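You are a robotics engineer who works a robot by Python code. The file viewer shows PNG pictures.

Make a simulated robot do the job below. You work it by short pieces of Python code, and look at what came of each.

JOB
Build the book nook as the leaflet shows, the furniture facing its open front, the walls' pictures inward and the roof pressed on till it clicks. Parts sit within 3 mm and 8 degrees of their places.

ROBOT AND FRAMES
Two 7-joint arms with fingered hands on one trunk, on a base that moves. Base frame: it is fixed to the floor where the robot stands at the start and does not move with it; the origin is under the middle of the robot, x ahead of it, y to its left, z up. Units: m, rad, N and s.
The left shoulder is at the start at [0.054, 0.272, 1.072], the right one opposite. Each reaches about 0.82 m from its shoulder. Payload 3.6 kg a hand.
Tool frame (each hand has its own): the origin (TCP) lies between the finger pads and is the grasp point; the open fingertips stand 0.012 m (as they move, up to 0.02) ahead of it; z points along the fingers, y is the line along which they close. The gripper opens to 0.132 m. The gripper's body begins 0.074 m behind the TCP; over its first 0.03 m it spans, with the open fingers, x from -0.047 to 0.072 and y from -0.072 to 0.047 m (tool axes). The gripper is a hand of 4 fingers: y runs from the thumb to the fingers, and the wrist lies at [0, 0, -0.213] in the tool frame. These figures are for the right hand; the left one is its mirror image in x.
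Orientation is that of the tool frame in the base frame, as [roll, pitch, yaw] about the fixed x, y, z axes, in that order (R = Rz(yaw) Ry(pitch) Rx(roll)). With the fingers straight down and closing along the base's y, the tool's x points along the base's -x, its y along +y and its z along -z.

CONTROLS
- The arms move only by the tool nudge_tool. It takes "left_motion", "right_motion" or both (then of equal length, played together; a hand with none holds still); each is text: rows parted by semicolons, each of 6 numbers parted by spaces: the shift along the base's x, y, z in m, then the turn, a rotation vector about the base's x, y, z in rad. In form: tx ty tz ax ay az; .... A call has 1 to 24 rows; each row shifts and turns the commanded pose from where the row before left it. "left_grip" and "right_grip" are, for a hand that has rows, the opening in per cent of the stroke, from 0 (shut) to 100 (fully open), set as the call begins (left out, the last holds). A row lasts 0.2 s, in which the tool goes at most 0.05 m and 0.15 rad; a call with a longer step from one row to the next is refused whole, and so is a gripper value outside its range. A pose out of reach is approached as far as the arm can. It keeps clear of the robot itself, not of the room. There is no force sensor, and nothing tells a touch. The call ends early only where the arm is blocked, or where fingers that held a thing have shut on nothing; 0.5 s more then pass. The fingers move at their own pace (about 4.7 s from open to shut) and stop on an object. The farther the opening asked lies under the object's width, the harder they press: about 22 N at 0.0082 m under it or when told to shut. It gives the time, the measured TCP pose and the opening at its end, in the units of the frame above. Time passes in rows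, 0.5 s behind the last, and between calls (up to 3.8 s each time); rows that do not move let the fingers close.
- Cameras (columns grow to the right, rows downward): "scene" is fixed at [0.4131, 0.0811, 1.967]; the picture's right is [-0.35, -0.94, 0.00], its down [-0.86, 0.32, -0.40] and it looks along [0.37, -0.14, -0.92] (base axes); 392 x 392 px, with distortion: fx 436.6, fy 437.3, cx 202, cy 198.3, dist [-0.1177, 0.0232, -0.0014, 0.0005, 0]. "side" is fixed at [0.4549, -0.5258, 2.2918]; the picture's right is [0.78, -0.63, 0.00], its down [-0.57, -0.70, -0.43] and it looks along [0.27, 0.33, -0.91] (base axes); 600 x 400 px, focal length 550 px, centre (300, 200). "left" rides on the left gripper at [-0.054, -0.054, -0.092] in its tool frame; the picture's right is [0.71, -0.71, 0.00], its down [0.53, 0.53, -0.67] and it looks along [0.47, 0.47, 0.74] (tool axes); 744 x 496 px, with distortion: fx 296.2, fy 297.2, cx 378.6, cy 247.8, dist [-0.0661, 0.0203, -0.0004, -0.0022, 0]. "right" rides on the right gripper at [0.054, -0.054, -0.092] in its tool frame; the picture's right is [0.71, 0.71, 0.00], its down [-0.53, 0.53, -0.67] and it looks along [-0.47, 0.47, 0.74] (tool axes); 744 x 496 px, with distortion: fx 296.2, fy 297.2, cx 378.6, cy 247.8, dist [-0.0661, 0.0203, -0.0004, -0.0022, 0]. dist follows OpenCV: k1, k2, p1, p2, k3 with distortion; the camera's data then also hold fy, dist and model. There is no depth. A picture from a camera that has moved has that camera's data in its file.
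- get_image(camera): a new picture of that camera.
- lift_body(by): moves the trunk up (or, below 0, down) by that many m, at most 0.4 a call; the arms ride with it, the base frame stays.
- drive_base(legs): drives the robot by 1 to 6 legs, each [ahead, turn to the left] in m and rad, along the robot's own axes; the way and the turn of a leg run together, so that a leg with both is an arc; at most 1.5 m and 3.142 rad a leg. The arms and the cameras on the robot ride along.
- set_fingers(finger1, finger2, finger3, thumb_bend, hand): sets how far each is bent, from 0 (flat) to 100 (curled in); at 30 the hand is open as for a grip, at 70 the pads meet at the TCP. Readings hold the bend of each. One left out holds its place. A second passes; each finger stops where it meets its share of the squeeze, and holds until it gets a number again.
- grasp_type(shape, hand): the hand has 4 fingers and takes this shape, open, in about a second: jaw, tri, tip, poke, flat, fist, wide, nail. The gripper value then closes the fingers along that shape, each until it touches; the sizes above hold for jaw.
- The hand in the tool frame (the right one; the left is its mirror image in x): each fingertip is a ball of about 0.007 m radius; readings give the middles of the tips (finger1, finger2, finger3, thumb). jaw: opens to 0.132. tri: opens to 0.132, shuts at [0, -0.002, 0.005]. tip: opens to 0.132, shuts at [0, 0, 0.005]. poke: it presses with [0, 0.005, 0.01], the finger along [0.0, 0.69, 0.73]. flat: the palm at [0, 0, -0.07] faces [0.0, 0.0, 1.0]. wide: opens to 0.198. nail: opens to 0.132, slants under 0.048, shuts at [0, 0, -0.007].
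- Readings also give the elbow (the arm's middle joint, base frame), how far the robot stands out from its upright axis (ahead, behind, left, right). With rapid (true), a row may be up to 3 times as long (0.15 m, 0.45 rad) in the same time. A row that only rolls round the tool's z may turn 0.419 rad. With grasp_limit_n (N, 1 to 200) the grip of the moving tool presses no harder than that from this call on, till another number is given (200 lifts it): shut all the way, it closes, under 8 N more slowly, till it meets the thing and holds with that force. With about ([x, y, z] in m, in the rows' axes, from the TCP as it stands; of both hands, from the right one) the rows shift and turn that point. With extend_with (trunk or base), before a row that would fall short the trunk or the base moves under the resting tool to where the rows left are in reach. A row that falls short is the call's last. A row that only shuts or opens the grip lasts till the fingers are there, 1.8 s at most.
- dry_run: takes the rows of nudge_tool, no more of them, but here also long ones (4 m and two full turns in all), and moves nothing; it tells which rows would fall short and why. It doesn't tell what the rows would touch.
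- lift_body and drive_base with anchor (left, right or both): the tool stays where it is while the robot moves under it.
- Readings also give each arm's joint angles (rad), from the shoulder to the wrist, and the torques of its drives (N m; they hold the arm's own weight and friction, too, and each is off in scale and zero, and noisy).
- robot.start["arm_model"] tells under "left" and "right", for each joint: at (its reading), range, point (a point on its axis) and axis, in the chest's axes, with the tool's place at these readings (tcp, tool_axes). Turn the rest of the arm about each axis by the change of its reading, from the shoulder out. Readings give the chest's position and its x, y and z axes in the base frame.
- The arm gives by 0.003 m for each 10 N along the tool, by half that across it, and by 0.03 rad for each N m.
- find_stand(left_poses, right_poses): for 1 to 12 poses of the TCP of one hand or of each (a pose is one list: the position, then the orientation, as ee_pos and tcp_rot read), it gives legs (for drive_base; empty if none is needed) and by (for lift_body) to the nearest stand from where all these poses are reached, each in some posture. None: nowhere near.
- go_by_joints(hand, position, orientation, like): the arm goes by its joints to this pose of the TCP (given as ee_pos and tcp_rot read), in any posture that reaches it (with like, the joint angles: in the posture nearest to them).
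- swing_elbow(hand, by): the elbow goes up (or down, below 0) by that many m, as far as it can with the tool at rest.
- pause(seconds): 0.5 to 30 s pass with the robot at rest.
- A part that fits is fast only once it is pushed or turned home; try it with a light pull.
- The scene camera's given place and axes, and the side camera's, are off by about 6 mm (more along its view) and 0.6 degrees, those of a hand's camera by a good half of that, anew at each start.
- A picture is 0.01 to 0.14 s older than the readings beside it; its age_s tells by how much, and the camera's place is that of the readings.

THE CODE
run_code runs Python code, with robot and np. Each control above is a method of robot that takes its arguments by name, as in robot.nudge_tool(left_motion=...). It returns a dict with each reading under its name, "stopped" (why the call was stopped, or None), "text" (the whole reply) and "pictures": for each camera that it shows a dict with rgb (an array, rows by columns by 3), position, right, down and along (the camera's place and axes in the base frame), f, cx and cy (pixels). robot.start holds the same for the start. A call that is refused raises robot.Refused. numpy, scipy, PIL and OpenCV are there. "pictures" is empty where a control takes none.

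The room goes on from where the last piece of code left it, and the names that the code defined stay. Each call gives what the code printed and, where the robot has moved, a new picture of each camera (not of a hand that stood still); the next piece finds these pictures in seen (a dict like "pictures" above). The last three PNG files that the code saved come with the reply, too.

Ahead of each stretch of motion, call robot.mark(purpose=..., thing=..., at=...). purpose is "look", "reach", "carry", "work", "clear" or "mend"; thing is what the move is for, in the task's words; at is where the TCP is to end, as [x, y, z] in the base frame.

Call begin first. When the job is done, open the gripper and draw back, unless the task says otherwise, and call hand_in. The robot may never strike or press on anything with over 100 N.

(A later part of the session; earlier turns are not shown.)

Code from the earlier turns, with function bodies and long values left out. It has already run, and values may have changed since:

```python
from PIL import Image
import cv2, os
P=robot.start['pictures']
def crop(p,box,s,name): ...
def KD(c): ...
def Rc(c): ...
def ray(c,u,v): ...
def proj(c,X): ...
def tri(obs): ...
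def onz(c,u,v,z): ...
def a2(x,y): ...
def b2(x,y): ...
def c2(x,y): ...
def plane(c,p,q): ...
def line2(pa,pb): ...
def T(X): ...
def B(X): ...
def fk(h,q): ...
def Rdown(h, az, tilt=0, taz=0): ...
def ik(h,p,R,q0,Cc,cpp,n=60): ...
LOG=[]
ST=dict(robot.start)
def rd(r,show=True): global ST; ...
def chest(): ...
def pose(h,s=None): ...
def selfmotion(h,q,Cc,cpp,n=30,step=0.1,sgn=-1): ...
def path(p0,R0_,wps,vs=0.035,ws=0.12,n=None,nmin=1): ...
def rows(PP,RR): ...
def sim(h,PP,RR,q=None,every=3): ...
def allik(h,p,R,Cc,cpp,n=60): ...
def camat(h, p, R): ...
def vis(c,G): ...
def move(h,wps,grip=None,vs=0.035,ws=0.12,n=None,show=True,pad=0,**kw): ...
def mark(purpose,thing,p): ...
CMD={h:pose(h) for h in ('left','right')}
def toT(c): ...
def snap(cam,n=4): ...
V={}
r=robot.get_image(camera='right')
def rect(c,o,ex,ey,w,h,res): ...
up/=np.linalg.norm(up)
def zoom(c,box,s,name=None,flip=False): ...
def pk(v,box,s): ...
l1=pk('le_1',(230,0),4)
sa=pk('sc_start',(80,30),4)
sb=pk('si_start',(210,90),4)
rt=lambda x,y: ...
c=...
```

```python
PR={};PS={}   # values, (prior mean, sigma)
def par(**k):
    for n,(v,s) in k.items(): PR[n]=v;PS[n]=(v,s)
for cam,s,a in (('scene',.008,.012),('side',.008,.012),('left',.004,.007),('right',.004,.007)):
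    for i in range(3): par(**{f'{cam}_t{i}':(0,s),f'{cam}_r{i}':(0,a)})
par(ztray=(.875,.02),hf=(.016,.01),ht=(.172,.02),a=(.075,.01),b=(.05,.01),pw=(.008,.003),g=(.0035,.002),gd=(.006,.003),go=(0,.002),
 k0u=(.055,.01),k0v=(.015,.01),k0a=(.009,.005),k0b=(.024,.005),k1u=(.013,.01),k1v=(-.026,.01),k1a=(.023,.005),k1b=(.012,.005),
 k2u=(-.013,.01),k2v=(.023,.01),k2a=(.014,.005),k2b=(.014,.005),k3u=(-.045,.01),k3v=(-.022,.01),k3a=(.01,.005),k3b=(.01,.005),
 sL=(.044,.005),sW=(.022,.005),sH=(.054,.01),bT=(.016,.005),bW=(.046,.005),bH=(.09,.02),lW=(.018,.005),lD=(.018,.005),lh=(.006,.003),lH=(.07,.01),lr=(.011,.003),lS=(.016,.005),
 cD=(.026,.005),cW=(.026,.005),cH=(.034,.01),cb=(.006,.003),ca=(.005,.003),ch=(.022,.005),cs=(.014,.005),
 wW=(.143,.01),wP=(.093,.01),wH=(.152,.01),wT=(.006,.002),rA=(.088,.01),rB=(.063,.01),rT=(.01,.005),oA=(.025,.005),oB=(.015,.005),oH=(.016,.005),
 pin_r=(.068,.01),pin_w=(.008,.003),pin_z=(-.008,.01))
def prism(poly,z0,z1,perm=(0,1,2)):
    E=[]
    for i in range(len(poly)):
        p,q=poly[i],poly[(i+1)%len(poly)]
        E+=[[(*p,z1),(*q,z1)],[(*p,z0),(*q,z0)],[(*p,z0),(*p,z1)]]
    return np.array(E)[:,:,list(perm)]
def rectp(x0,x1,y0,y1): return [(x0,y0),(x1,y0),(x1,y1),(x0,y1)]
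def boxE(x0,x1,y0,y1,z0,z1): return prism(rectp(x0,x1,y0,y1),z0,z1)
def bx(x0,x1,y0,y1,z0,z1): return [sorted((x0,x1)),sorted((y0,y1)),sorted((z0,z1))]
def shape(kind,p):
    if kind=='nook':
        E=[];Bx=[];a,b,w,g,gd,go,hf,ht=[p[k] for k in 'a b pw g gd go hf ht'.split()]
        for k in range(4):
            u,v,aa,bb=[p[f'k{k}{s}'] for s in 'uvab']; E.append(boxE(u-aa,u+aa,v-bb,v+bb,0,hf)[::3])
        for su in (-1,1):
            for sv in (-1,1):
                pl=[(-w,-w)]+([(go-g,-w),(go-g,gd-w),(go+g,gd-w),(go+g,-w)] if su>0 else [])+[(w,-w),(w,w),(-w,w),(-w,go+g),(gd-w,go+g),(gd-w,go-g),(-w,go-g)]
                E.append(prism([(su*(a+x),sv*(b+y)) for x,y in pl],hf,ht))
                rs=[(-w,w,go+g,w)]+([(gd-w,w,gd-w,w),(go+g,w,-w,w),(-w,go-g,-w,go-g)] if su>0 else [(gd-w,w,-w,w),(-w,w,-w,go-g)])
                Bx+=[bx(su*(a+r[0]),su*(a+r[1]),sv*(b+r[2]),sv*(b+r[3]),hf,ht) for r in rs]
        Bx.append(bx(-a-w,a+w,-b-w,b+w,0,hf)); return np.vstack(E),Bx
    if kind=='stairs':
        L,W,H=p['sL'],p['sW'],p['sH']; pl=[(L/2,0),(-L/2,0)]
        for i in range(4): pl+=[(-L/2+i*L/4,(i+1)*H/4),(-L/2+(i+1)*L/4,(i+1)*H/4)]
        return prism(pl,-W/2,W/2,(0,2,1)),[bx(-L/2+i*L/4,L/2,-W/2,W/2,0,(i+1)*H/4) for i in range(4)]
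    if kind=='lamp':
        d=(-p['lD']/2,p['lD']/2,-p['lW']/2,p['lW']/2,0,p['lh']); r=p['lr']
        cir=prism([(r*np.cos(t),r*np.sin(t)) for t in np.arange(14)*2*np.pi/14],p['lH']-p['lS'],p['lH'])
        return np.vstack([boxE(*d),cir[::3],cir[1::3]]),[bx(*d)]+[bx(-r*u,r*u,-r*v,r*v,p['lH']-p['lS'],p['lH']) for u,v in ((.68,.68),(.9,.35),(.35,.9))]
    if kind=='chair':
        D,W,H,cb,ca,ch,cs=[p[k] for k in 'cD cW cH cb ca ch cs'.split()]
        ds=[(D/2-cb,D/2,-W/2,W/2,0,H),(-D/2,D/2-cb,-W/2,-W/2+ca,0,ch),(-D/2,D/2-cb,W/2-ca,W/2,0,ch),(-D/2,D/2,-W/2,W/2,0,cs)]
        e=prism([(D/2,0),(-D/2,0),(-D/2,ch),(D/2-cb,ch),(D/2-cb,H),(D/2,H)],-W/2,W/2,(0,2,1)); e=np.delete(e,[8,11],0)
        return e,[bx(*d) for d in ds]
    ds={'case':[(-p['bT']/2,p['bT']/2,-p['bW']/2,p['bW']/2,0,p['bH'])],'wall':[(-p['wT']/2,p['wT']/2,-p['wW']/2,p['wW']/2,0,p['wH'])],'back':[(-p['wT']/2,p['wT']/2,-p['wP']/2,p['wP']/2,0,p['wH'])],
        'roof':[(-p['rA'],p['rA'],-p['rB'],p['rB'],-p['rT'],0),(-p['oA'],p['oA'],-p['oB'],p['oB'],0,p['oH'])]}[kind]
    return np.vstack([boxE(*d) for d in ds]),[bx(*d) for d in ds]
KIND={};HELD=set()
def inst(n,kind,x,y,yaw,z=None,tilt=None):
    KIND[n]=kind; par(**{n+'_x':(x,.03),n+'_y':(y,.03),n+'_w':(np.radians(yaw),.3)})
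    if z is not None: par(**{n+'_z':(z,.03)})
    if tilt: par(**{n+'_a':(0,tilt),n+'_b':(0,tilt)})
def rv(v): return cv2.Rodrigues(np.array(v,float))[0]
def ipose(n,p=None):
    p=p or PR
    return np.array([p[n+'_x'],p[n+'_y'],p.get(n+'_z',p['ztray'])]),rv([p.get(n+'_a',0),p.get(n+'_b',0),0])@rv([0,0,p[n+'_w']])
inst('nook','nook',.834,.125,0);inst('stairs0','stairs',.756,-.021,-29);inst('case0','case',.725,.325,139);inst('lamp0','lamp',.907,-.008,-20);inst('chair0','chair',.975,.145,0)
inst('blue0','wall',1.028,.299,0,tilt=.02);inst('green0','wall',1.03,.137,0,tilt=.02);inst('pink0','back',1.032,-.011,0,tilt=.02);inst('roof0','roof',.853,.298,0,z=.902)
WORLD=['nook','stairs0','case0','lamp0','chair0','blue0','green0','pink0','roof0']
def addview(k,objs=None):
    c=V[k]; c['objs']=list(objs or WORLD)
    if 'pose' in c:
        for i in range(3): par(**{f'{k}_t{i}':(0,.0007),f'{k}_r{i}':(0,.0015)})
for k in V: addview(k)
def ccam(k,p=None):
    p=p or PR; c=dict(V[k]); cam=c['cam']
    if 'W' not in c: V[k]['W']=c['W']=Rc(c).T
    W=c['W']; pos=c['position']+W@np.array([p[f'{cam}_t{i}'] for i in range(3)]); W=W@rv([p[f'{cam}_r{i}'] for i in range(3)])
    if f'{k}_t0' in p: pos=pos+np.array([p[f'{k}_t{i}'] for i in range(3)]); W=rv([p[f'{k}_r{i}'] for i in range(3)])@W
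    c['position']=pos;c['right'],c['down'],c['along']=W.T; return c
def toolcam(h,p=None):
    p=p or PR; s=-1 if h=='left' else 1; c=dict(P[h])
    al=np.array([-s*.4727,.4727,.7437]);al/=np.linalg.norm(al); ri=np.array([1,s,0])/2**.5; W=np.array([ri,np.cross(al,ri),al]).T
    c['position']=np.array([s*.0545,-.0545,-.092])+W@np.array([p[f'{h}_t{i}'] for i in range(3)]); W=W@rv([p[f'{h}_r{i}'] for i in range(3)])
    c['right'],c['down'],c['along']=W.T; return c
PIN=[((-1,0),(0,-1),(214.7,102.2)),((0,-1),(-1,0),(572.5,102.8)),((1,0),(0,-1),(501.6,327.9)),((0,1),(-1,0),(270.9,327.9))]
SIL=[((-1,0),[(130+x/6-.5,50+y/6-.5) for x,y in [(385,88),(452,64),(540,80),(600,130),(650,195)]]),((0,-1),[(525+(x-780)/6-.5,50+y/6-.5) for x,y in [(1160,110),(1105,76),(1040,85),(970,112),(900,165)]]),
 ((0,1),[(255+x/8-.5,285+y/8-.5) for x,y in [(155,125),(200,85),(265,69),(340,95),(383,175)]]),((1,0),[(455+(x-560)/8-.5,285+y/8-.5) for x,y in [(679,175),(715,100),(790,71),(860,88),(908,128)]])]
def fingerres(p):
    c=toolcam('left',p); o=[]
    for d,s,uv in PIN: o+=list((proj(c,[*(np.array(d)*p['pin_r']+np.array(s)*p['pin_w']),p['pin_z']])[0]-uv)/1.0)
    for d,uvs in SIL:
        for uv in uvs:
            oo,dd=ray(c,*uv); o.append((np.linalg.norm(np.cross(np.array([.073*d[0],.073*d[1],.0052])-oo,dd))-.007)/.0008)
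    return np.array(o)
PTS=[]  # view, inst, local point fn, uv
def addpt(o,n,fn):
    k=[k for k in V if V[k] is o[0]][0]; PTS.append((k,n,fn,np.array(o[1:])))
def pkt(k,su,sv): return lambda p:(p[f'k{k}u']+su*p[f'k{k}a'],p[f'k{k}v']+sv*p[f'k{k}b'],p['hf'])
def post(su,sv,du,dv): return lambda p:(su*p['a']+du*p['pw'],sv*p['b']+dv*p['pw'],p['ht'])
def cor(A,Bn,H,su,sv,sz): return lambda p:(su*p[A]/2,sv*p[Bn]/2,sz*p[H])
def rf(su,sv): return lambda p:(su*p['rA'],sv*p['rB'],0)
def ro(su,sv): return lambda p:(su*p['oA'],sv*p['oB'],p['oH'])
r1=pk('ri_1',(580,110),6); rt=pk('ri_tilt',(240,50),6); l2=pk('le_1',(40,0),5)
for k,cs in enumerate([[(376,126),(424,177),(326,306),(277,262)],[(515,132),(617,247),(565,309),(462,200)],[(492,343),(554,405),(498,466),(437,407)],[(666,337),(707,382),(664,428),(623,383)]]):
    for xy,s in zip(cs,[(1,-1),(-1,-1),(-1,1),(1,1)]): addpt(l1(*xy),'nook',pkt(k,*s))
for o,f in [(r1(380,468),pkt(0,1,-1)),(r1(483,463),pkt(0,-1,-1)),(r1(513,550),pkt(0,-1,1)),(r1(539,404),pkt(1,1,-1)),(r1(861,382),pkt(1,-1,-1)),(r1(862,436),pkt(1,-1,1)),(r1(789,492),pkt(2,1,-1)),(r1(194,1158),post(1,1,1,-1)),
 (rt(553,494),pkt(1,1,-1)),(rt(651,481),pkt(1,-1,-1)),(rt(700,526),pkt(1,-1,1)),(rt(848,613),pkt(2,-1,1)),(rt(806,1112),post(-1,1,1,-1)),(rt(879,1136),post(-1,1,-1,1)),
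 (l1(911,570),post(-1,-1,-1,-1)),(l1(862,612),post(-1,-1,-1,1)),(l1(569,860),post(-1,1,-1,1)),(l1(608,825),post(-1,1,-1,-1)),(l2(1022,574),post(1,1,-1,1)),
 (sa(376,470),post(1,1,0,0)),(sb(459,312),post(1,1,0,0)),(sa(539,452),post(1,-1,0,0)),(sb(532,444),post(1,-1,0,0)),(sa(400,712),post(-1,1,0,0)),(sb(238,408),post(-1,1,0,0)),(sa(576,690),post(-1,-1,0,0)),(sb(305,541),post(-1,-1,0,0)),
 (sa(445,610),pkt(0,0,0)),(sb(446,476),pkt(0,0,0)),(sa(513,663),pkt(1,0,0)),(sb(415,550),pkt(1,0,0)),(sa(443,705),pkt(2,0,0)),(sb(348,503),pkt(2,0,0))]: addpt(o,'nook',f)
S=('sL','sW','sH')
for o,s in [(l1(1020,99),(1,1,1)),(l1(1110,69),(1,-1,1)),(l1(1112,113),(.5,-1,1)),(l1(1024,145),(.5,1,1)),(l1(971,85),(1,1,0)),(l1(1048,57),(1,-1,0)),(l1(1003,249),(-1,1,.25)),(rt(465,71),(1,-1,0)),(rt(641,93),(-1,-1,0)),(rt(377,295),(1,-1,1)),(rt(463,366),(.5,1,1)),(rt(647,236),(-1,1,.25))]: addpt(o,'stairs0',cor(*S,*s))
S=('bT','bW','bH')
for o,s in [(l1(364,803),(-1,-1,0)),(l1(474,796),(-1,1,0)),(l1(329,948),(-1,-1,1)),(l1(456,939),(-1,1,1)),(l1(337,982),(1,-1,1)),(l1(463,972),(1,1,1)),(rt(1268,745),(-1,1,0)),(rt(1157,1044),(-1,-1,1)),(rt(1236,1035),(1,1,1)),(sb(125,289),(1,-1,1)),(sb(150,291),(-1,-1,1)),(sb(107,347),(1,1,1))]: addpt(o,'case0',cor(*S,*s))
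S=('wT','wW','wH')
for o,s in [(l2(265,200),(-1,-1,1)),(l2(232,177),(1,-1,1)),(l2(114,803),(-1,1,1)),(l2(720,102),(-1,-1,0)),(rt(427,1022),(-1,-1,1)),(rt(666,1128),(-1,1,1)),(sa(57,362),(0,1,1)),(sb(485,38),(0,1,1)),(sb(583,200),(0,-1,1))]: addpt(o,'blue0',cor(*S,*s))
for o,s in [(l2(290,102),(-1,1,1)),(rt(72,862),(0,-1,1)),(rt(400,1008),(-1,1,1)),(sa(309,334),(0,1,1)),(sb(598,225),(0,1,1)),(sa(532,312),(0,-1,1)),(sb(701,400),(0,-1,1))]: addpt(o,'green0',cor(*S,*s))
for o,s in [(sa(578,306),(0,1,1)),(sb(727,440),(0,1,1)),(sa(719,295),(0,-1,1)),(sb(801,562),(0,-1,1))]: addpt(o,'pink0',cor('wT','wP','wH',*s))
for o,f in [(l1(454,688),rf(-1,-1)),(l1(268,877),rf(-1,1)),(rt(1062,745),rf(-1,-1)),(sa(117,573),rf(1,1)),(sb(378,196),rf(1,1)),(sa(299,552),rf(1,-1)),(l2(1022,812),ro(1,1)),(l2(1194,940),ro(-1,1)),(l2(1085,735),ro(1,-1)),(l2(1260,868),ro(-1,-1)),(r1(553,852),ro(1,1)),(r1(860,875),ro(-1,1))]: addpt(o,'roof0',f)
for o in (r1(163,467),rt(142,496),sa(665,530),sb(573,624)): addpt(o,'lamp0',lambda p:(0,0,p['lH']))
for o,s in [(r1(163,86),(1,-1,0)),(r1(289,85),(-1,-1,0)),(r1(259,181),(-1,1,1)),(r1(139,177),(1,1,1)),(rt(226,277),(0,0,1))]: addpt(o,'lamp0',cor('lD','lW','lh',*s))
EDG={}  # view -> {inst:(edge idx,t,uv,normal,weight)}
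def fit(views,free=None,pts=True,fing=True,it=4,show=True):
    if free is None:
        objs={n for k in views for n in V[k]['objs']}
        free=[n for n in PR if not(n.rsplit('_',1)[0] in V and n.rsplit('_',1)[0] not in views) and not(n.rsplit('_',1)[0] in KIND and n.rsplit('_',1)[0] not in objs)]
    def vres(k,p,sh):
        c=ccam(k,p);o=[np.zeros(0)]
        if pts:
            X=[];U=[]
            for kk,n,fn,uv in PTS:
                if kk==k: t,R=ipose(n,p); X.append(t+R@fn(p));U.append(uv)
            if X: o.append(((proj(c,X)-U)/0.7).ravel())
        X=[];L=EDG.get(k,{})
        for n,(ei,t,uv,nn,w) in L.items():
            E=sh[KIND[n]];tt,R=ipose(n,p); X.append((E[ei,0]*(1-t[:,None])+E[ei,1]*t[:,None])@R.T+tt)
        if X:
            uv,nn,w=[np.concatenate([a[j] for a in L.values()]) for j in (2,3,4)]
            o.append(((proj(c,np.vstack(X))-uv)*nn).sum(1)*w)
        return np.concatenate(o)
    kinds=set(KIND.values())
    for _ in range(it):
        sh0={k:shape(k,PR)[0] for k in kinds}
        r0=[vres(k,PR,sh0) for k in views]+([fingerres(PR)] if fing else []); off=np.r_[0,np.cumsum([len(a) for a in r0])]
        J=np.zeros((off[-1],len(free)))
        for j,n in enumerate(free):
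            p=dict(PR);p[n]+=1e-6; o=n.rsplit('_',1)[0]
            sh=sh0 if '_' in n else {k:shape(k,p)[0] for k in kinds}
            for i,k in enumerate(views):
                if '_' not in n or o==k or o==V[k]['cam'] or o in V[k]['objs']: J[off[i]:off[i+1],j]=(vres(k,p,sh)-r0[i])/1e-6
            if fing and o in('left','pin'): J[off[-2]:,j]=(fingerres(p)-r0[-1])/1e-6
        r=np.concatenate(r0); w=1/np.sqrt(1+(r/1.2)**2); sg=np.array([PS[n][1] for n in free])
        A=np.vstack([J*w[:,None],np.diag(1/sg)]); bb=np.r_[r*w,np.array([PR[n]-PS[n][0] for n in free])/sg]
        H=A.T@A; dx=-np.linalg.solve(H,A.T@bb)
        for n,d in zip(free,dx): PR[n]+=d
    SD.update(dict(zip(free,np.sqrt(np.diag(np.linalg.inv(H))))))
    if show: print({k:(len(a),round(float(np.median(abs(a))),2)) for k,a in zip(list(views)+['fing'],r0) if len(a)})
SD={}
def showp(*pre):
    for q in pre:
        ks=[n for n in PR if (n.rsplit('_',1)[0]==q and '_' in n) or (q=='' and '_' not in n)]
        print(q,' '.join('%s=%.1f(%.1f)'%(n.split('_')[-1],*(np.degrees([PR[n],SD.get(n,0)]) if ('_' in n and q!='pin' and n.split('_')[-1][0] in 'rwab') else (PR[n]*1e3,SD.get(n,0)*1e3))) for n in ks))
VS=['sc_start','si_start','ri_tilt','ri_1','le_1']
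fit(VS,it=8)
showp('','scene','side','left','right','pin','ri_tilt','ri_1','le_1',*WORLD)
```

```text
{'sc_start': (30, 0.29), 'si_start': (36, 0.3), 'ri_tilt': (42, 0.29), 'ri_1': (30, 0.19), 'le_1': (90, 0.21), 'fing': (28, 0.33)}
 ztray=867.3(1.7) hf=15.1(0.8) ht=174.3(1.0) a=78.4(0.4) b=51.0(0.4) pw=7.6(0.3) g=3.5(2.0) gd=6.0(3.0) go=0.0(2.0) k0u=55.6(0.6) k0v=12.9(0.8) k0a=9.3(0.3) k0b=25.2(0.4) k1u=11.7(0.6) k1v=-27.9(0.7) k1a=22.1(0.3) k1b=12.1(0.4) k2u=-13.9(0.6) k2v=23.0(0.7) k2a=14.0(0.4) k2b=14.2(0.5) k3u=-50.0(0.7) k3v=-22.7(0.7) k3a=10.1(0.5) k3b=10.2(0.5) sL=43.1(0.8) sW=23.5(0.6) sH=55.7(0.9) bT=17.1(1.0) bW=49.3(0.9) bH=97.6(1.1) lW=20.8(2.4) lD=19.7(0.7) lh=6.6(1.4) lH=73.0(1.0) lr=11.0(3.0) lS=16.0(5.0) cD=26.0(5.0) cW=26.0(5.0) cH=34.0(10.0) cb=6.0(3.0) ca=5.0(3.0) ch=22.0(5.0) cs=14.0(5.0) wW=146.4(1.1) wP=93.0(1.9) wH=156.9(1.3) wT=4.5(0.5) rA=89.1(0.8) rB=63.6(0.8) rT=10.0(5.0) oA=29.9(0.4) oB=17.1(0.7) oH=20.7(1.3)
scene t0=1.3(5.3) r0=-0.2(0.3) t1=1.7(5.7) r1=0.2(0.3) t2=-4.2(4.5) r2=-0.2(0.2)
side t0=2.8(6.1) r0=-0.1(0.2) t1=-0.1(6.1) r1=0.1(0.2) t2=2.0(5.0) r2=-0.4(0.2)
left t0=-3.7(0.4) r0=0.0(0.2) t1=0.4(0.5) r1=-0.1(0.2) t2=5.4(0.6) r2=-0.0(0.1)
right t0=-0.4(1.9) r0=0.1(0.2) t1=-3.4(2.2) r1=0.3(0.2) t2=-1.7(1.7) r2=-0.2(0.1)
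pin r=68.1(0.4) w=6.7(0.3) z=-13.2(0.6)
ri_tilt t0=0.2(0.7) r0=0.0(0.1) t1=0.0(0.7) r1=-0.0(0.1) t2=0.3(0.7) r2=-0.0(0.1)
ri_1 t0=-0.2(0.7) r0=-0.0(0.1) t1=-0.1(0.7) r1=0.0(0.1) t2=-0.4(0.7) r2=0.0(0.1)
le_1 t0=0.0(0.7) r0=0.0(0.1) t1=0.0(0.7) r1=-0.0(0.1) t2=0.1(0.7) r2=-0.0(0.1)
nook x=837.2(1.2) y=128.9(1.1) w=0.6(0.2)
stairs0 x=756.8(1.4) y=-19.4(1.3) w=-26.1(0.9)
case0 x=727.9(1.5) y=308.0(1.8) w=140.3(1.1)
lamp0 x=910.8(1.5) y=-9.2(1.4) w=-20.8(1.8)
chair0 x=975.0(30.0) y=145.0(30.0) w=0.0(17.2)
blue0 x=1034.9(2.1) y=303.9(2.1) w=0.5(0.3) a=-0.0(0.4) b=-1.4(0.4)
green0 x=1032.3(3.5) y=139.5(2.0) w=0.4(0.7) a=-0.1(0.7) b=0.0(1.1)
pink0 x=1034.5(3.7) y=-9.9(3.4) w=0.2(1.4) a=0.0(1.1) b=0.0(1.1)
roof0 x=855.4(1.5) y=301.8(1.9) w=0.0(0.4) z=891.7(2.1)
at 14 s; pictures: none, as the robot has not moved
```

```python
def handspheres(h,tips,cam=True):
    s=-1 if h=='left' else 1; dirs=np.array([[s,0,0],[0,1,0],[-s,0,0],[0,-1,0.]]); o=[]
    for i,(d,t) in enumerate(zip(dirs,np.array(tips))):
        b0=d*.03+[0,0,-.07]; t=d*(t@d)+[0,0,t[2]]
        for u in np.linspace(0,1,15): o.append([*(b0+(t-b0)*u),.0095-.0025*u**2,i])
    for z,r in ((-.081,.033),(-.092,.033),(-.104,.033),(-.118,.029),(-.135,.024),(-.15,.024),(-.165,.024)):
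        for a in np.arange(20)*np.pi/10: o.append([r*np.cos(a),r*np.sin(a),z,.0115,4])
    o.append([0,0,-.213,.058,5])
    if cam:
        o.append([s*.057,-.057,-.099,.018,6])
        for u in np.linspace(0,1,6): o.append([s*(.02+.037*u),-(.02+.037*u),-.13+.03*u,.008,6])
    return np.array(o)
def hidden(o,X,objs,sph=None,eps=4e-4):
    hid=np.zeros(len(X),bool)
    for n in objs:
        t,R=ipose(n); ol=(o-t)@R; Xl=(X-t)@R; D=Xl-ol; D[D==0]=1e-12
        for b_ in shape(KIND[n],PR)[1]:
            b_=np.array(b_); t0=(b_[:,0]+eps/4-ol)/D;t1=(b_[:,1]-eps/4-ol)/D
            tn=np.minimum(t0,t1).max(1);tf=np.maximum(t0,t1).min(1); hid|=(tn<tf)&(tn<1)&(tf>0)
    if sph is not None:
        D=X-o;Ld=np.linalg.norm(D,axis=1);D=D/Ld[:,None];Cn=sph[:,:3]-o; s=np.clip(D@Cn.T,0,Ld[:,None])
        d2=(Cn**2).sum(1)[None]-2*s*(D@Cn.T)+s**2; hid|=(d2<(sph[:,3]+.002)**2).any(1)
    return hid
def viewsph(k):
    c=V[k]; s=c.get('st',robot.start); o=[]
    for h in ('left','right'):
        if h==c['cam']: p,R=c['pose']
        elif 'st' in c: p,R=pose(h,s)
        else: continue
        H=handspheres(h,s[h+'_fingertips'],h!=c['cam']); H[:,:3]=H[:,:3]@R.T+p; o.append(H)
    return np.vstack(o) if o else None
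def samples(k,n,step=2.5):
    c=ccam(k); t,R=ipose(n); E=shape(KIND[n],PR)[0]@R.T+t
    L=np.linalg.norm(proj(c,E[:,0])-proj(c,E[:,1]),axis=1); ei=[];tt=[]
    for i,l in enumerate(L):
        if l<2.5: continue
        l=min(l,400); m=max(1,min(30,int((l-2)/step))); mg=min(.4,1.2/l); ei+=[i]*m; tt+=list(mg+(1-2*mg)*(np.arange(m)+.5)/m)
    ei=np.array(ei,int);tt=np.array(tt); X=E[ei,0]*(1-tt[:,None])+E[ei,1]*tt[:,None]
    if not len(X): return ei,tt,np.zeros((0,2)),np.zeros((0,2))
    uv=proj(c,X); d=proj(c,X+(E[ei,1]-E[ei,0])*1e-3)-uv; d/=np.linalg.norm(d,axis=1)[:,None]+1e-12
    hh,ww=c['rgb'].shape[:2]; Y=X-c['position']
    ok=(uv[:,0]>3)&(uv[:,0]<ww-4)&(uv[:,1]>3)&(uv[:,1]<hh-4)&(Y@c['along']>.45*np.linalg.norm(Y,axis=1))&~hidden(c['position'],X,c['objs'],viewsph(k))
    return ei[ok],tt[ok],uv[ok],d[ok]
def edges(k,rad=2.5,objs=None,thr=6,sep=2.2):
    c=V[k]; im=c['rgb'].astype(np.float32); EDG.setdefault(k,{})
    A={n:samples(k,n) for n in c['objs']}
    for n in objs or c['objs']:
        ei,tt,uv,d=A[n]; EDG[k].pop(n,None)
        if len(ei)==0: continue
        nn=np.stack([-d[:,1],d[:,0]],1); s=np.arange(-rad-1,rad+1.01,.25)
        pr=0
        for a in (-1,0,1):
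            Q=(uv[:,None]+s[None,:,None]*nn[:,None]+a*d[:,None]).astype(np.float32); pr=pr+cv2.remap(im,Q[...,0],Q[...,1],cv2.INTER_CUBIC)/3
        g=np.linalg.norm(pr[:,4:]-pr[:,:-4],axis=2); sm=s[2:-2]
        pkk=np.zeros_like(g); pkk[:,1:-1]=(g[:,1:-1]>=g[:,2:])&(g[:,1:-1]>=g[:,:-2])
        sc=g*pkk*np.exp(-.5*(sm/(rad*.7))**2); j=np.clip(sc.argmax(1),1,len(sm)-2); I=np.arange(len(j))
        den=g[I,j-1]-2*g[I,j]+g[I,j+1]; of=sm[j]+.25*np.clip(.5*(g[I,j-1]-g[I,j+1])/np.minimum(den,-1e-6),-1,1)
        # drop samples with another near-parallel model edge very close
        dd=uv[None]-uv[:,None]; near=(abs((dd*nn[:,None]).sum(2))<sep)&(abs((dd*d[:,None]).sum(2))<3)&(ei[None]!=ei[:,None])&(abs(d@d.T)>.95)
        ok=(sc[I,j]>0)&(g[I,j]>thr)&(~near.any(1)|(KIND[n]=='lamp'))
        w=np.minimum(1,g[I,j]/25)/0.7
        if ok.any(): EDG[k][n]=(ei[ok],tt[ok],(uv+of[:,None]*nn)[ok],nn[ok],w[ok])
def overlay(k,box,s,name=None,extra=None):
    im=zoom(V[k],box,s).copy()
    for n in V[k]['objs']:
        for u in samples(k,n,1.5)[2]: cv2.circle(im,tuple(np.round(((u+.5-box[:2])*s-.5)*16).astype(int).tolist()),20,(255,0,255),-1,cv2.LINE_AA,4)
    if extra is not None:
        for u in proj(ccam(k),extra): cv2.drawMarker(im,tuple(np.round((u+.5-box[:2])*s).astype(int).tolist()),(255,0,0),cv2.MARKER_CROSS,14,1)
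    if name: Image.fromarray(im).save(name)
    return im
S=('cD','cW','cH')
for o,s in [(sa(415,457),(1,1,1)),(sa(452,454),(1,-1,1)),(sa(417,522),(-1,1,0)),(sa(457,517),(-1,-1,0)),(sb(578,393),(1,1,1)),(sb(595,420),(1,-1,1)),(sb(553,459),(-1,-1,0)),(rt(505,572),(-1,1,0))]: addpt(o,'chair0',cor(*S,*s))
fit(VS,it=4)
for rad in (2.5,1.5):
    for k in VS: edges(k,rad)
    fit(VS,it=3)
showp('','left','right',*WORLD)
overlay('le_1',(230,0,530,260),4,'a.png');overlay('ri_tilt',(240,50,470,250),6,'b.png');overlay('si_start',(225,90,425,300),6,'c.png');
```

```text
{'sc_start': (38, 0.3), 'si_start': (42, 0.31), 'ri_tilt': (44, 0.28), 'ri_1': (30, 0.2), 'le_1': (90, 0.21), 'fing': (28, 0.33)}
{'sc_start': (331, 0.26), 'si_start': (347, 0.25), 'ri_tilt': (662, 0.22), 'ri_1': (401, 0.26), 'le_1': (915, 0.14), 'fing': (28, 0.31)}
{'sc_start': (325, 0.27), 'si_start': (349, 0.24), 'ri_tilt': (719, 0.2), 'ri_1': (435, 0.22), 'le_1': (977, 0.13), 'fing': (28, 0.32)}
 ztray=866.9(1.4) hf=15.3(0.3) ht=174.5(0.6) a=78.0(0.2) b=51.1(0.1) pw=8.0(0.0) g=2.9(0.1) gd=4.2(0.4) go=0.0(0.1) k0u=56.0(0.2) k0v=13.8(0.3) k0a=9.4(0.1) k0b=25.3(0.2) k1u=12.1(0.2) k1v=-27.2(0.2) k1a=22.3(0.2) k1b=12.3(0.1) k2u=-13.9(0.2) k2v=23.7(0.2) k2a=14.2(0.2) k2b=14.3(0.2) k3u=-49.8(0.3) k3v=-22.2(0.3) k3a=10.3(0.2) k3b=10.3(0.2) sL=43.8(0.3) sW=23.7(0.2) sH=57.0(0.4) bT=17.6(0.3) bW=49.5(0.4) bH=98.3(0.5) lW=20.0(0.6) lD=19.5(0.4) lh=7.2(0.3) lH=73.7(0.4) lr=11.5(0.4) lS=21.1(0.5) cD=28.0(1.5) cW=26.4(0.8) cH=42.1(3.3) cb=5.8(1.9) ca=5.0(3.0) ch=24.3(1.6) cs=14.0(5.0) wW=146.8(0.5) wP=93.1(0.8) wH=157.6(0.7) wT=4.6(0.1) rA=89.9(0.3) rB=63.4(0.3) rT=11.9(0.3) oA=29.7(0.2) oB=17.6(0.2) oH=18.3(0.2)
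left t0=-3.5(0.3) r0=-0.0(0.1) t1=0.3(0.4) r1=-0.2(0.1) t2=5.4(0.6) r2=-0.1(0.1)
right t0=0.2(1.2) r0=0.2(0.1) t1=-3.1(1.3) r1=0.2(0.1) t2=-1.5(1.2) r2=-0.2(0.1)
nook x=837.4(0.8) y=129.0(0.8) w=0.4(0.1)
stairs0 x=756.8(0.8) y=-18.6(0.8) w=-26.2(0.4)
case0 x=728.4(1.0) y=308.8(1.1) w=141.5(0.4)
lamp0 x=910.9(0.9) y=-9.2(0.9) w=-21.2(1.3)
chair0 x=986.7(1.3) y=140.6(1.1) w=-1.9(1.7)
blue0 x=1035.4(1.1) y=304.4(1.2) w=0.3(0.1) a=-0.1(0.2) b=-1.4(0.1)
green0 x=1036.2(1.1) y=139.5(1.1) w=0.4(0.3) a=-0.3(0.2) b=-1.2(0.2)
pink0 x=1037.0(1.1) y=-11.0(1.0) w=0.9(0.6) a=-0.6(0.3) b=-1.1(0.3)
roof0 x=856.0(1.0) y=304.0(1.1) w=0.3(0.2) z=892.9(1.4)
at 14 s; pictures: a.png, b.png, c.png
```

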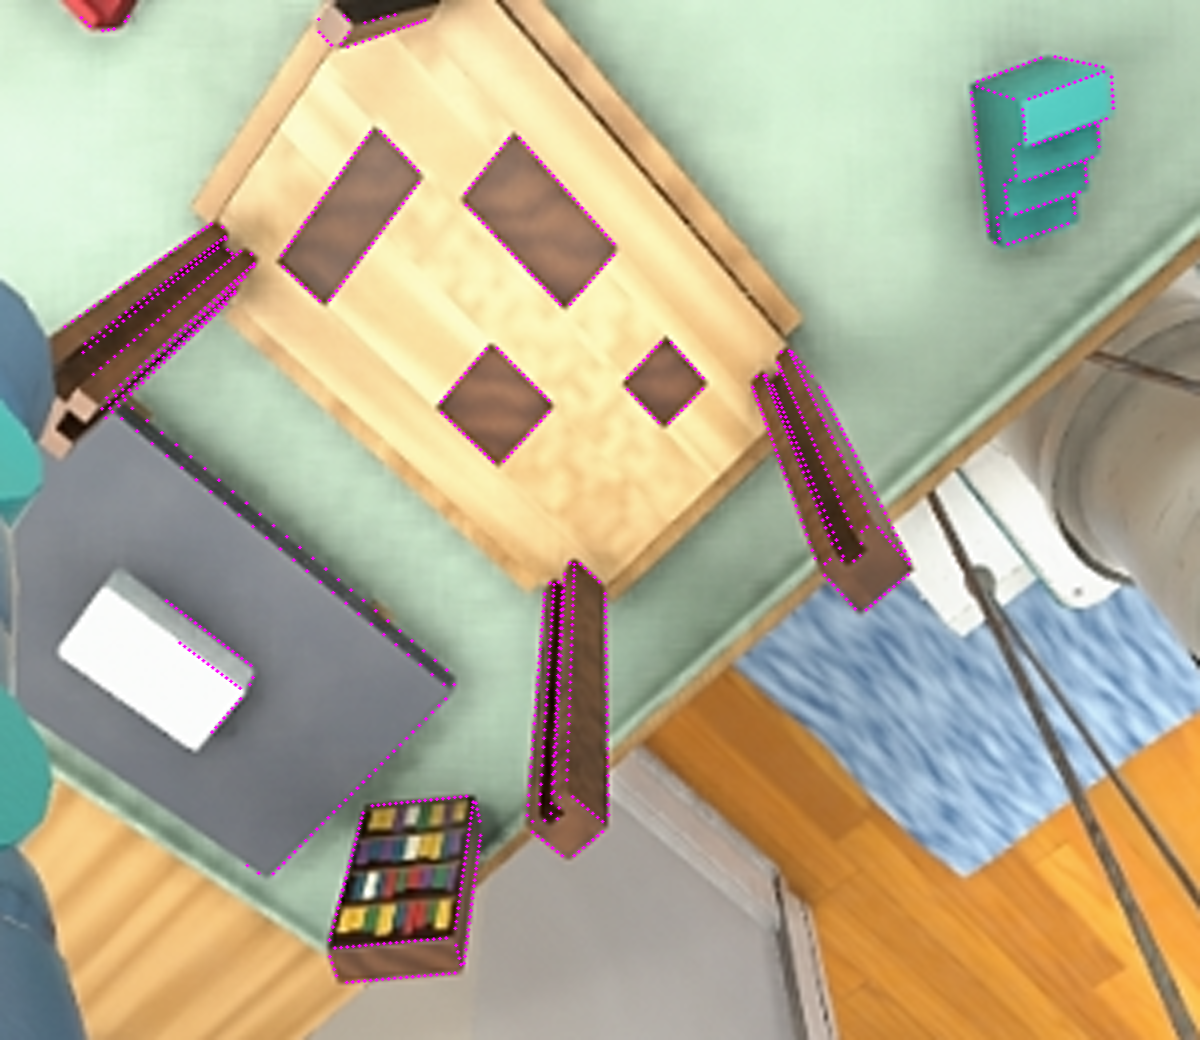

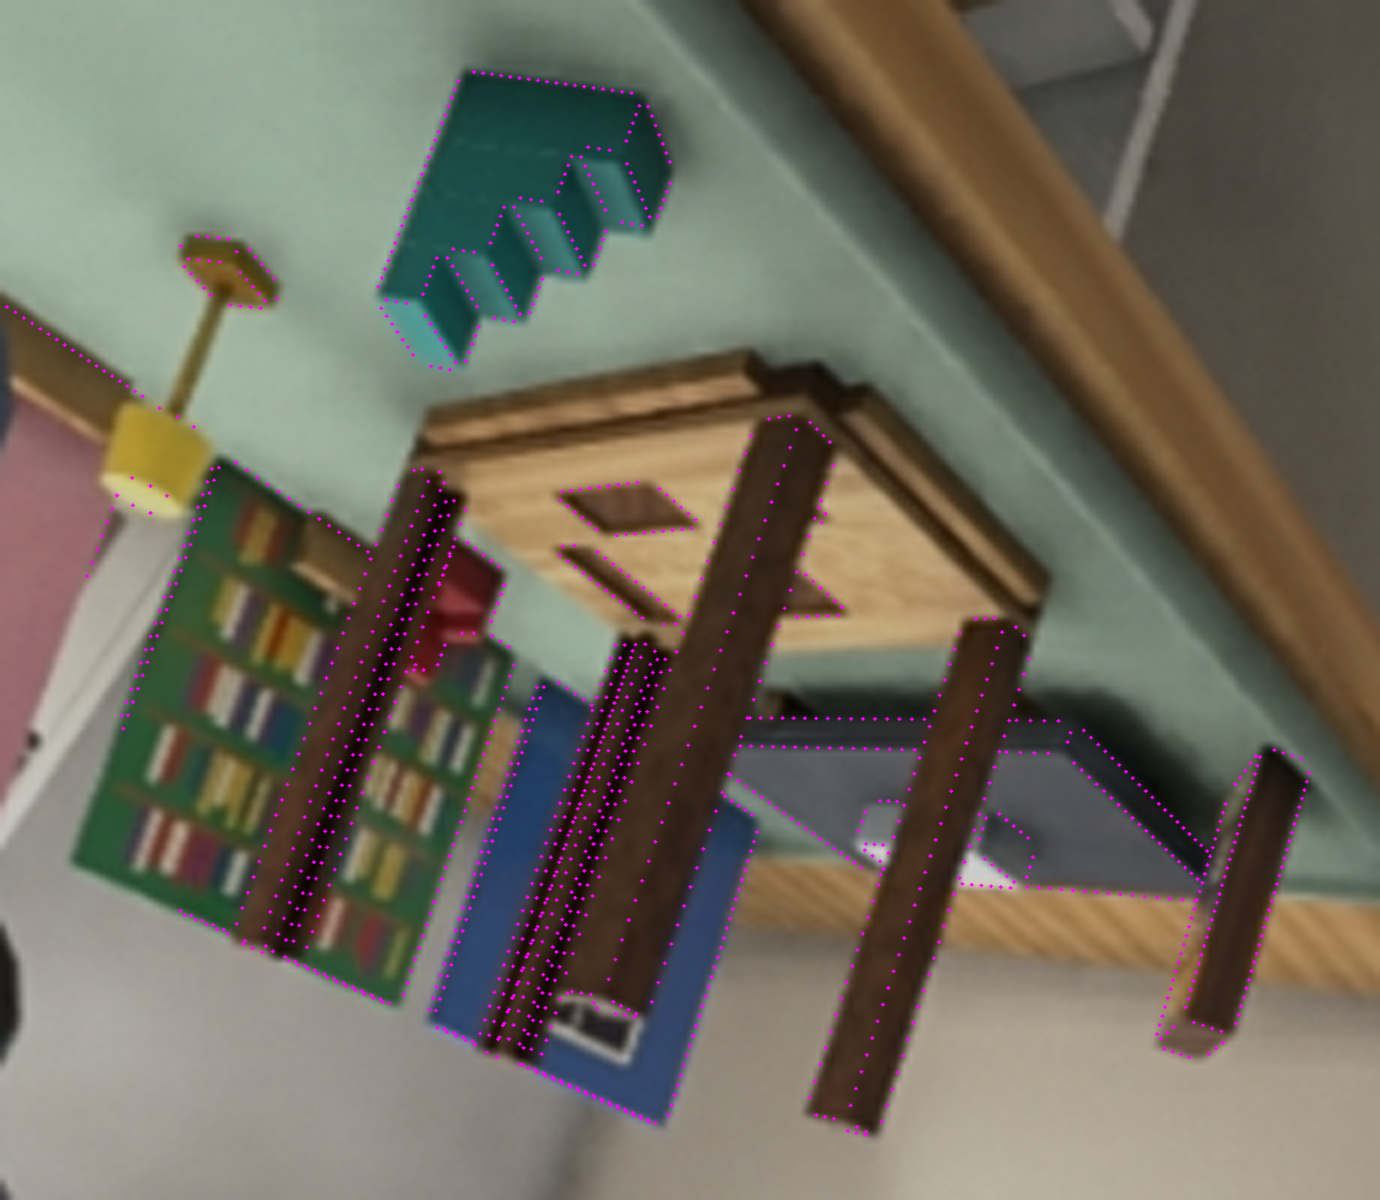

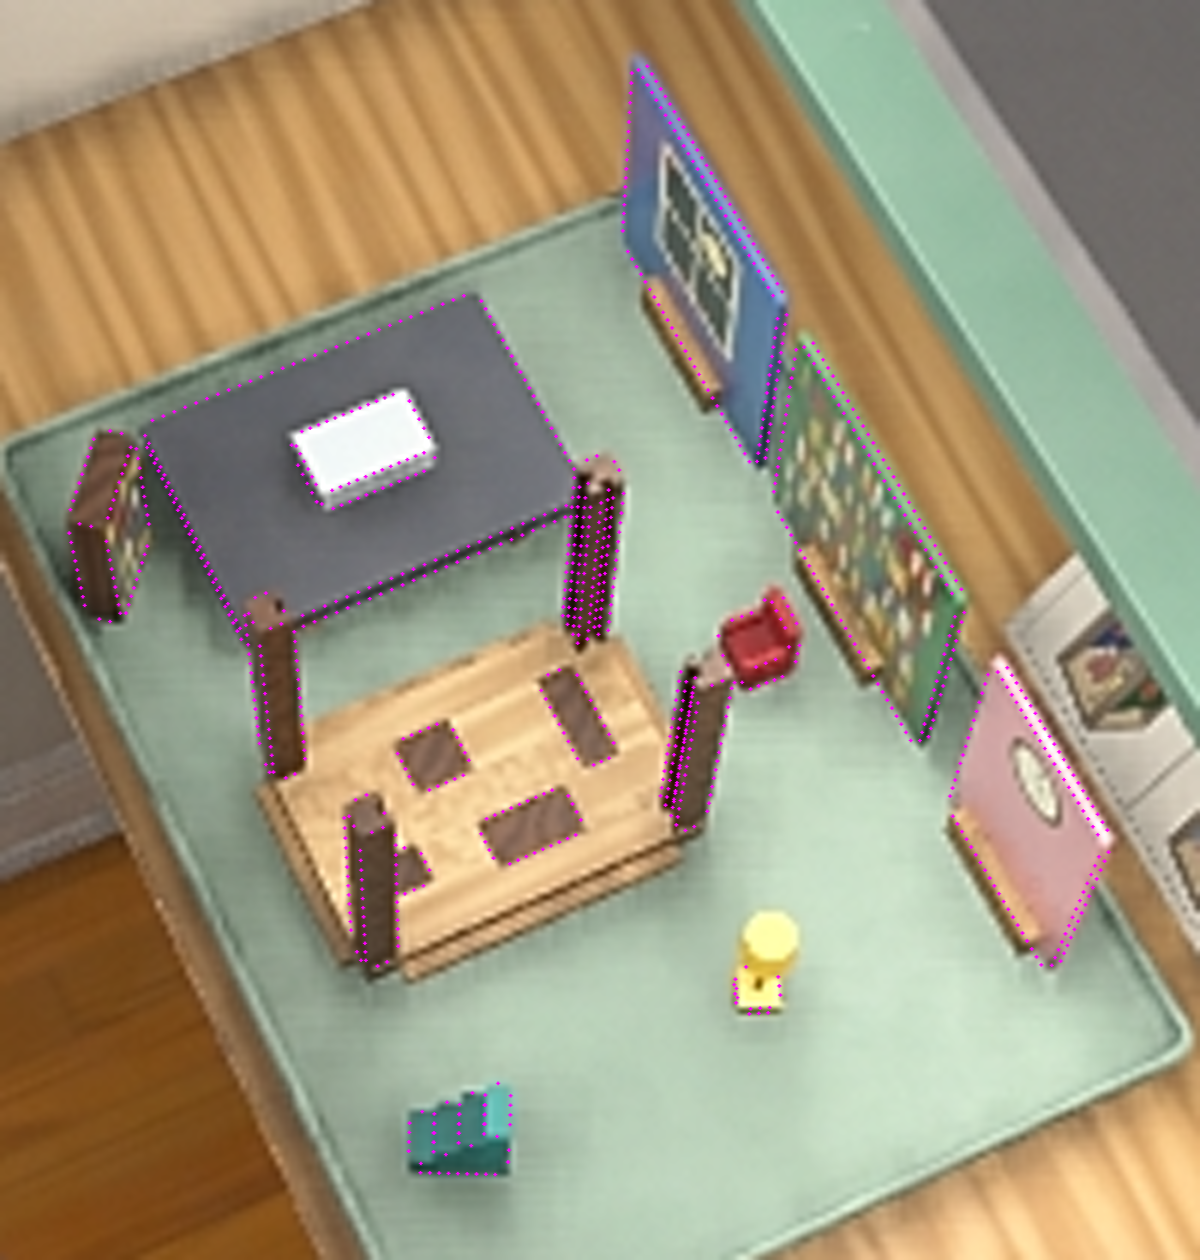

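```python
tn,Rn=ipose('nook')
G=np.array([tn+Rn@[u,v,z] for u in np.linspace(-.085,.085,6) for v in np.linspace(-.055,.055,3) for z in (.015,.05,.175,.21)])
pr_,Rr_=pose('right')
for a in range(0,-140,-15):
    print(a,[round(vis(camat('right',pr_+dp,Rr_@rv([0,0,np.radians(a)])),G).mean(),2) for dp in ([0,0,0],[-.05,.08,0],[-.05,.08,-.04])])
def wboxes(objs):
    o=[]
    for n in objs:
        t,R=ipose(n); o+=[(n,t,R,np.array(b_)) for b_ in shape(KIND[n],PR)[1]]
    I=np.eye(3);z=np.zeros(3)
    o+=[('tray',z,I,np.array([[.68,1.3],[-.6,.6],[.8,PR['ztray']]])),('rim',z,I,np.array([[.695,.705],[-.12,.395],[.8,PR['ztray']+.012]])),('shelf',z,I,np.array([[.98,1.3],[-.6,.6],[1.265,1.305]]))]
    return o
def clear(H,p,R,WB,skip=()):
    X=H[:,:3]@R.T+p; best={}
    for n,t,Rb,b_ in WB:
        if n in skip: continue
        Y=(X-t)@Rb; d=np.linalg.norm(np.maximum(0,np.maximum(b_[:,0]-Y,Y-b_[:,1])),axis=1)-H[:,3]; i=d.argmin()
        if d[i]<best.get(n,(1,))[0]: best[n]=(round(float(d[i]),4),int(H[i,4]))
    return sorted([(*v,n) for n,v in best.items()])
def tipsfor(w,side=(.096,-.011)): 
    r=w/2+.007; return [[-side[0],0,side[1]],[0,r,.009],[side[0],0,side[1]],[0,-r,.009]]
def Rg(yaw,tilt=0,lean=0):
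    # fingers down, tool y at azimuth 90+yaw; tilt>0 leans the wrist toward tool +x; lean>0 toward tool +y
    return rv([0,0,np.radians(yaw)])@rv([np.radians(-lean),0,0])@rv([0,np.radians(-tilt),0])@np.diag([-1.,1,-1])
WB=wboxes(['nook'])
zf=PR['ztray']+PR['hf']-.005
for nm,k,off,w,yaws in (('stairs',1,[.009,0,.042],.036,(0,180)),('case',0,[0,0,.094],.06,(0,180)),('caseT',0,[0,0,.094],.03,(90,270)),('lamp',3,[0,0,.071],.035,(0,45,90,135,180,225,270,315)),('chair',2,[.002,0,.027],.04,(0,180))):
    tip=tn+Rn@[PR[f'k{k}u']+off[0],PR[f'k{k}v'],0]; tip[2]=zf+off[2]-.009
    H=handspheres('left',tipsfor(w))
    for yaw in yaws:
        print(nm,yaw,[(tl,*clear(H,tip-.009*Rg(yaw,tl)[:,2],Rg(yaw,tl),WB)[0][:2]) for tl in (-24,-18,-12,-6,0,6,12,18,24)])
```

```text
0 [np.float64(0.61), np.float64(0.57), np.float64(0.53)]
-15 [np.float64(0.57), np.float64(0.38), np.float64(0.33)]
-30 [np.float64(0.17), np.float64(0.32), np.float64(0.47)]
-45 [np.float64(0.49), np.float64(0.72), np.float64(0.65)]
-60 [np.float64(0.65), np.float64(0.85), np.float64(0.76)]
-75 [np.float64(0.61), np.float64(0.74), np.float64(0.54)]
-90 [np.float64(0.46), np.float64(0.5), np.float64(0.47)]
-105 [np.float64(0.47), np.float64(0.51), np.float64(0.6)]
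-120 [np.float64(0.5), np.float64(0.58), np.float64(0.42)]
-135 [np.float64(0.51), np.float64(0.44), np.float64(0.38)]
stairs 0 [(-24, -0.0115, 4), (-18, -0.0115, 4), (-12, -0.0115, 4), (-6, -0.0045, 6), (0, 0.0048, 6), (6, 0.0065, 0), (12, 0.0067, 0), (18, 0.0069, 0), (24, -0.0007, 4)]
stairs 180 [(-24, -0.0053, 6), (-18, -0.0047, 6), (-12, 0.0004, 6), (-6, 0.0065, 2), (0, 0.0063, 2), (6, -0.0034, 4), (12, -0.0115, 4), (18, -0.0115, 4), (24, -0.0115, 4)]
case 0 [(-24, -0.0094, 1), (-18, -0.0093, 1), (-12, -0.0095, 1), (-6, -0.0039, 1), (0, -0.0004, 4), (6, 0.0017, 4), (12, 0.0071, 1), (18, 0.0071, 1), (24, 0.0071, 1)]
case 180 [(-24, 0.0071, 3), (-18, 0.0071, 3), (-12, 0.0071, 3), (-6, 0.0017, 4), (0, -0.0004, 4), (6, -0.0039, 3), (12, -0.0095, 3), (18, -0.0093, 3), (24, -0.0094, 3)]
caseT 90 [(-24, -0.0097, 4), (-18, -0.0106, 4), (-12, -0.0083, 4), (-6, -0.0041, 4), (0, -0.0004, 4), (6, 0.0044, 0), (12, -0.0027, 4), (18, -0.008, 4), (24, -0.0115, 4)]
caseT 270 [(-24, -0.0115, 4), (-18, -0.008, 4), (-12, -0.0027, 4), (-6, 0.0044, 2), (0, -0.0004, 4), (6, -0.0041, 4), (12, -0.0083, 4), (18, -0.0106, 4), (24, -0.0097, 4)]
lamp 0 [(-24, 0.0117, 2), (-18, 0.0095, 4), (-12, 0.0013, 4), (-6, -0.0081, 4), (0, -0.0106, 4), (6, -0.0115, 4), (12, -0.0115, 4), (18, -0.0115, 4), (24, -0.0115, 4)]
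lamp 45 [(-24, -0.009, 2), (-18, -0.0092, 2), (-12, -0.0093, 2), (-6, -0.0094, 2), (0, -0.0115, 4), (6, -0.0115, 4), (12, -0.0114, 4), (18, -0.008, 2), (24, -0.0015, 2)]
lamp 90 [(-24, -0.0102, 4), (-18, -0.0065, 4), (-12, 0.0019, 4), (-6, -0.0076, 4), (0, -0.0106, 4), (6, -0.0115, 4), (12, -0.0115, 4), (18, -0.0115, 4), (24, -0.0115, 4)]
lamp 135 [(-24, -0.0103, 4), (-18, -0.0044, 6), (-12, -0.0091, 4), (-6, -0.0115, 4), (0, -0.0115, 4), (6, -0.0115, 4), (12, -0.009, 4), (18, -0.0037, 4), (24, -0.0029, 1)]
lamp 180 [(-24, -0.0115, 4), (-18, -0.0115, 4), (-12, -0.0115, 4), (-6, -0.0115, 4), (0, -0.0106, 4), (6, -0.0081, 4), (12, -0.0008, 6), (18, 0.0018, 6), (24, 0.0066, 6)]
lamp 225 [(-24, -0.0015, 0), (-18, -0.008, 0), (-12, -0.0114, 4), (-6, -0.0115, 4), (0, -0.0115, 4), (6, -0.0094, 0), (12, -0.0093, 0), (18, -0.0092, 0), (24, -0.009, 0)]
lamp 270 [(-24, -0.0115, 4), (-18, -0.0115, 4), (-12, -0.0115, 4), (-6, -0.0115, 4), (0, -0.0106, 4), (6, -0.0076, 4), (12, 0.0019, 4), (18, -0.0065, 4), (24, -0.0102, 4)]
lamp 315 [(-24, -0.0029, 3), (-18, -0.0037, 4), (-12, -0.009, 4), (-6, -0.0115, 4), (0, -0.0115, 4), (6, -0.0115, 4), (12, -0.0091, 4), (18, -0.0027, 4), (24, -0.0103, 4)]
chair 0 [(-24, -0.0088, 6), (-18, -0.0087, 6), (-12, -0.0078, 6), (-6, -0.0009, 6), (0, 0.006, 1), (6, 0.006, 1), (12, -0.0028, 4), (18, -0.0115, 4), (24, -0.0115, 4)]
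chair 180 [(-24, -0.0115, 4), (-18, -0.0115, 4), (-12, -0.008, 6), (-6, 0.0002, 6), (0, 0.0041, 6), (6, 0.006, 1), (12, 0.0056, 2), (18, -0.0046, 2), (24, -0.0073, 2)]
at 14 s; pictures: none, as the robot has not moved
```

```python
def grasp_pose(n,loc,tilt,dyaw=0,zt=.009,lean=0):
    t,R=ipose(n); Rr=Rg(np.degrees(PR[n+'_w'])+dyaw,tilt,lean); return t+R@loc-zt*Rr[:,2],Rr
gp,gR=grasp_pose('stairs0',[.007,0,.031],12)
wl=[(gp+[0,0.005,.17],gR),(gp+[0,0,.045],gR)]
wr=[(pr_+[-.05,.08,-.01],Rr_@rv([0,0,np.radians(-57)]))]
PPl,RRl=path(*CMD['left'],wl); PPr,RRr=path(*CMD['right'],wr,n=len(PPl)-1)
sim('left',PPl,RRl);sim('right',PPr,RRr)
WB=wboxes(WORLD);H=handspheres('left',tipsfor(.11))
print([clear(H,p,R,WB)[0] for p,R in zip(PPl,RRl)])
print(robot.dry_run(left_motion=';'.join(rows(PPl,RRl)),right_motion=';'.join(rows(PPr,RRr)))['text'])
```

```text
0 [0.826 0.094 1.226] el [0.714 0.358 1.483] wr [0.826 0.094 1.439] [ 1.96  0.98 -1.6   1.94 -1.12  1.38 -0.31] 
   3 [0.787 0.029 1.17 ] el [0.742 0.309 1.472] wr [0.769 0.035 1.382] [ 1.94  0.8  -1.63  2.09 -1.32  1.19 -0.16] 
   6 [ 0.762 -0.014  1.093] el [0.768 0.256 1.437] wr [0.726 0.003 1.302] [ 1.87  0.6  -1.73  2.16 -1.67  1.05 -0.03] 
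   9 [ 0.761 -0.02   1.003] el [0.785 0.231 1.372] wr [ 0.722 -0.001  1.211] [ 1.71  0.46 -1.86  2.08 -1.95  0.99  0.07] 
   11 [ 0.761 -0.021  0.952] el [0.788 0.222 1.332] wr [ 0.722 -0.001  1.16 ] [ 1.61  0.39 -1.93  2.   -2.07  0.96  0.1 ] 
   0 [ 0.893 -0.297  1.101] el [ 0.576 -0.421  1.032] wr [ 0.751 -0.348  1.251] [ 0.29  0.3  -0.02  2.31 -2.7   1.73  1.99] 
   3 [ 0.88  -0.276  1.098] el [ 0.574 -0.436  1.037] wr [ 0.738 -0.327  1.248] [ 0.28  0.36 -0.14  2.35 -2.71  1.71  1.87] 
   6 [ 0.865 -0.252  1.095] el [ 0.577 -0.452  1.045] wr [ 0.723 -0.303  1.245] [ 0.3   0.43 -0.28  2.4  -2.74  1.69  1.73] 
   9 [ 0.851 -0.228  1.092] el [ 0.588 -0.465  1.056] wr [ 0.708 -0.28   1.242] [ 0.34  0.49 -0.42  2.44 -2.78  1.69  1.59] 
   11 [ 0.843 -0.217  1.091] el [ 0.596 -0.469  1.062] wr [ 0.701 -0.268  1.241] [ 0.37  0.52 -0.5   2.45 -2.8   1.69  1.52] 
[(0.0572, 0, 'shelf'), (0.071, 0, 'shelf'), (0.0948, 0, 'shelf'), (0.1157, 1, 'nook'), (0.0902, 1, 'nook'), (0.0664, 1, 'nook'), (0.0472, 1, 'nook'), (0.0345, 1, 'nook'), (0.0333, 1, 'nook'), (0.0345, 1, 'nook'), (0.0351, 1, 'nook'), (0.0352, 1, 'nook')]
every row is in reach
left fingertips at the last pose, as now bent (base frame): [[0.789, -0.248, 0.963], [0.781, -0.146, 0.947], [0.679, -0.156, 0.932], [0.687, -0.258, 0.948]]
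right fingertips at the last pose, as now bent (base frame): [[0.735, -0.457, 1.047], [0.734, -0.356, 1.057], [0.806, -0.363, 1.128], [0.807, -0.465, 1.119]]
at 14 s; pictures: scene, side
```

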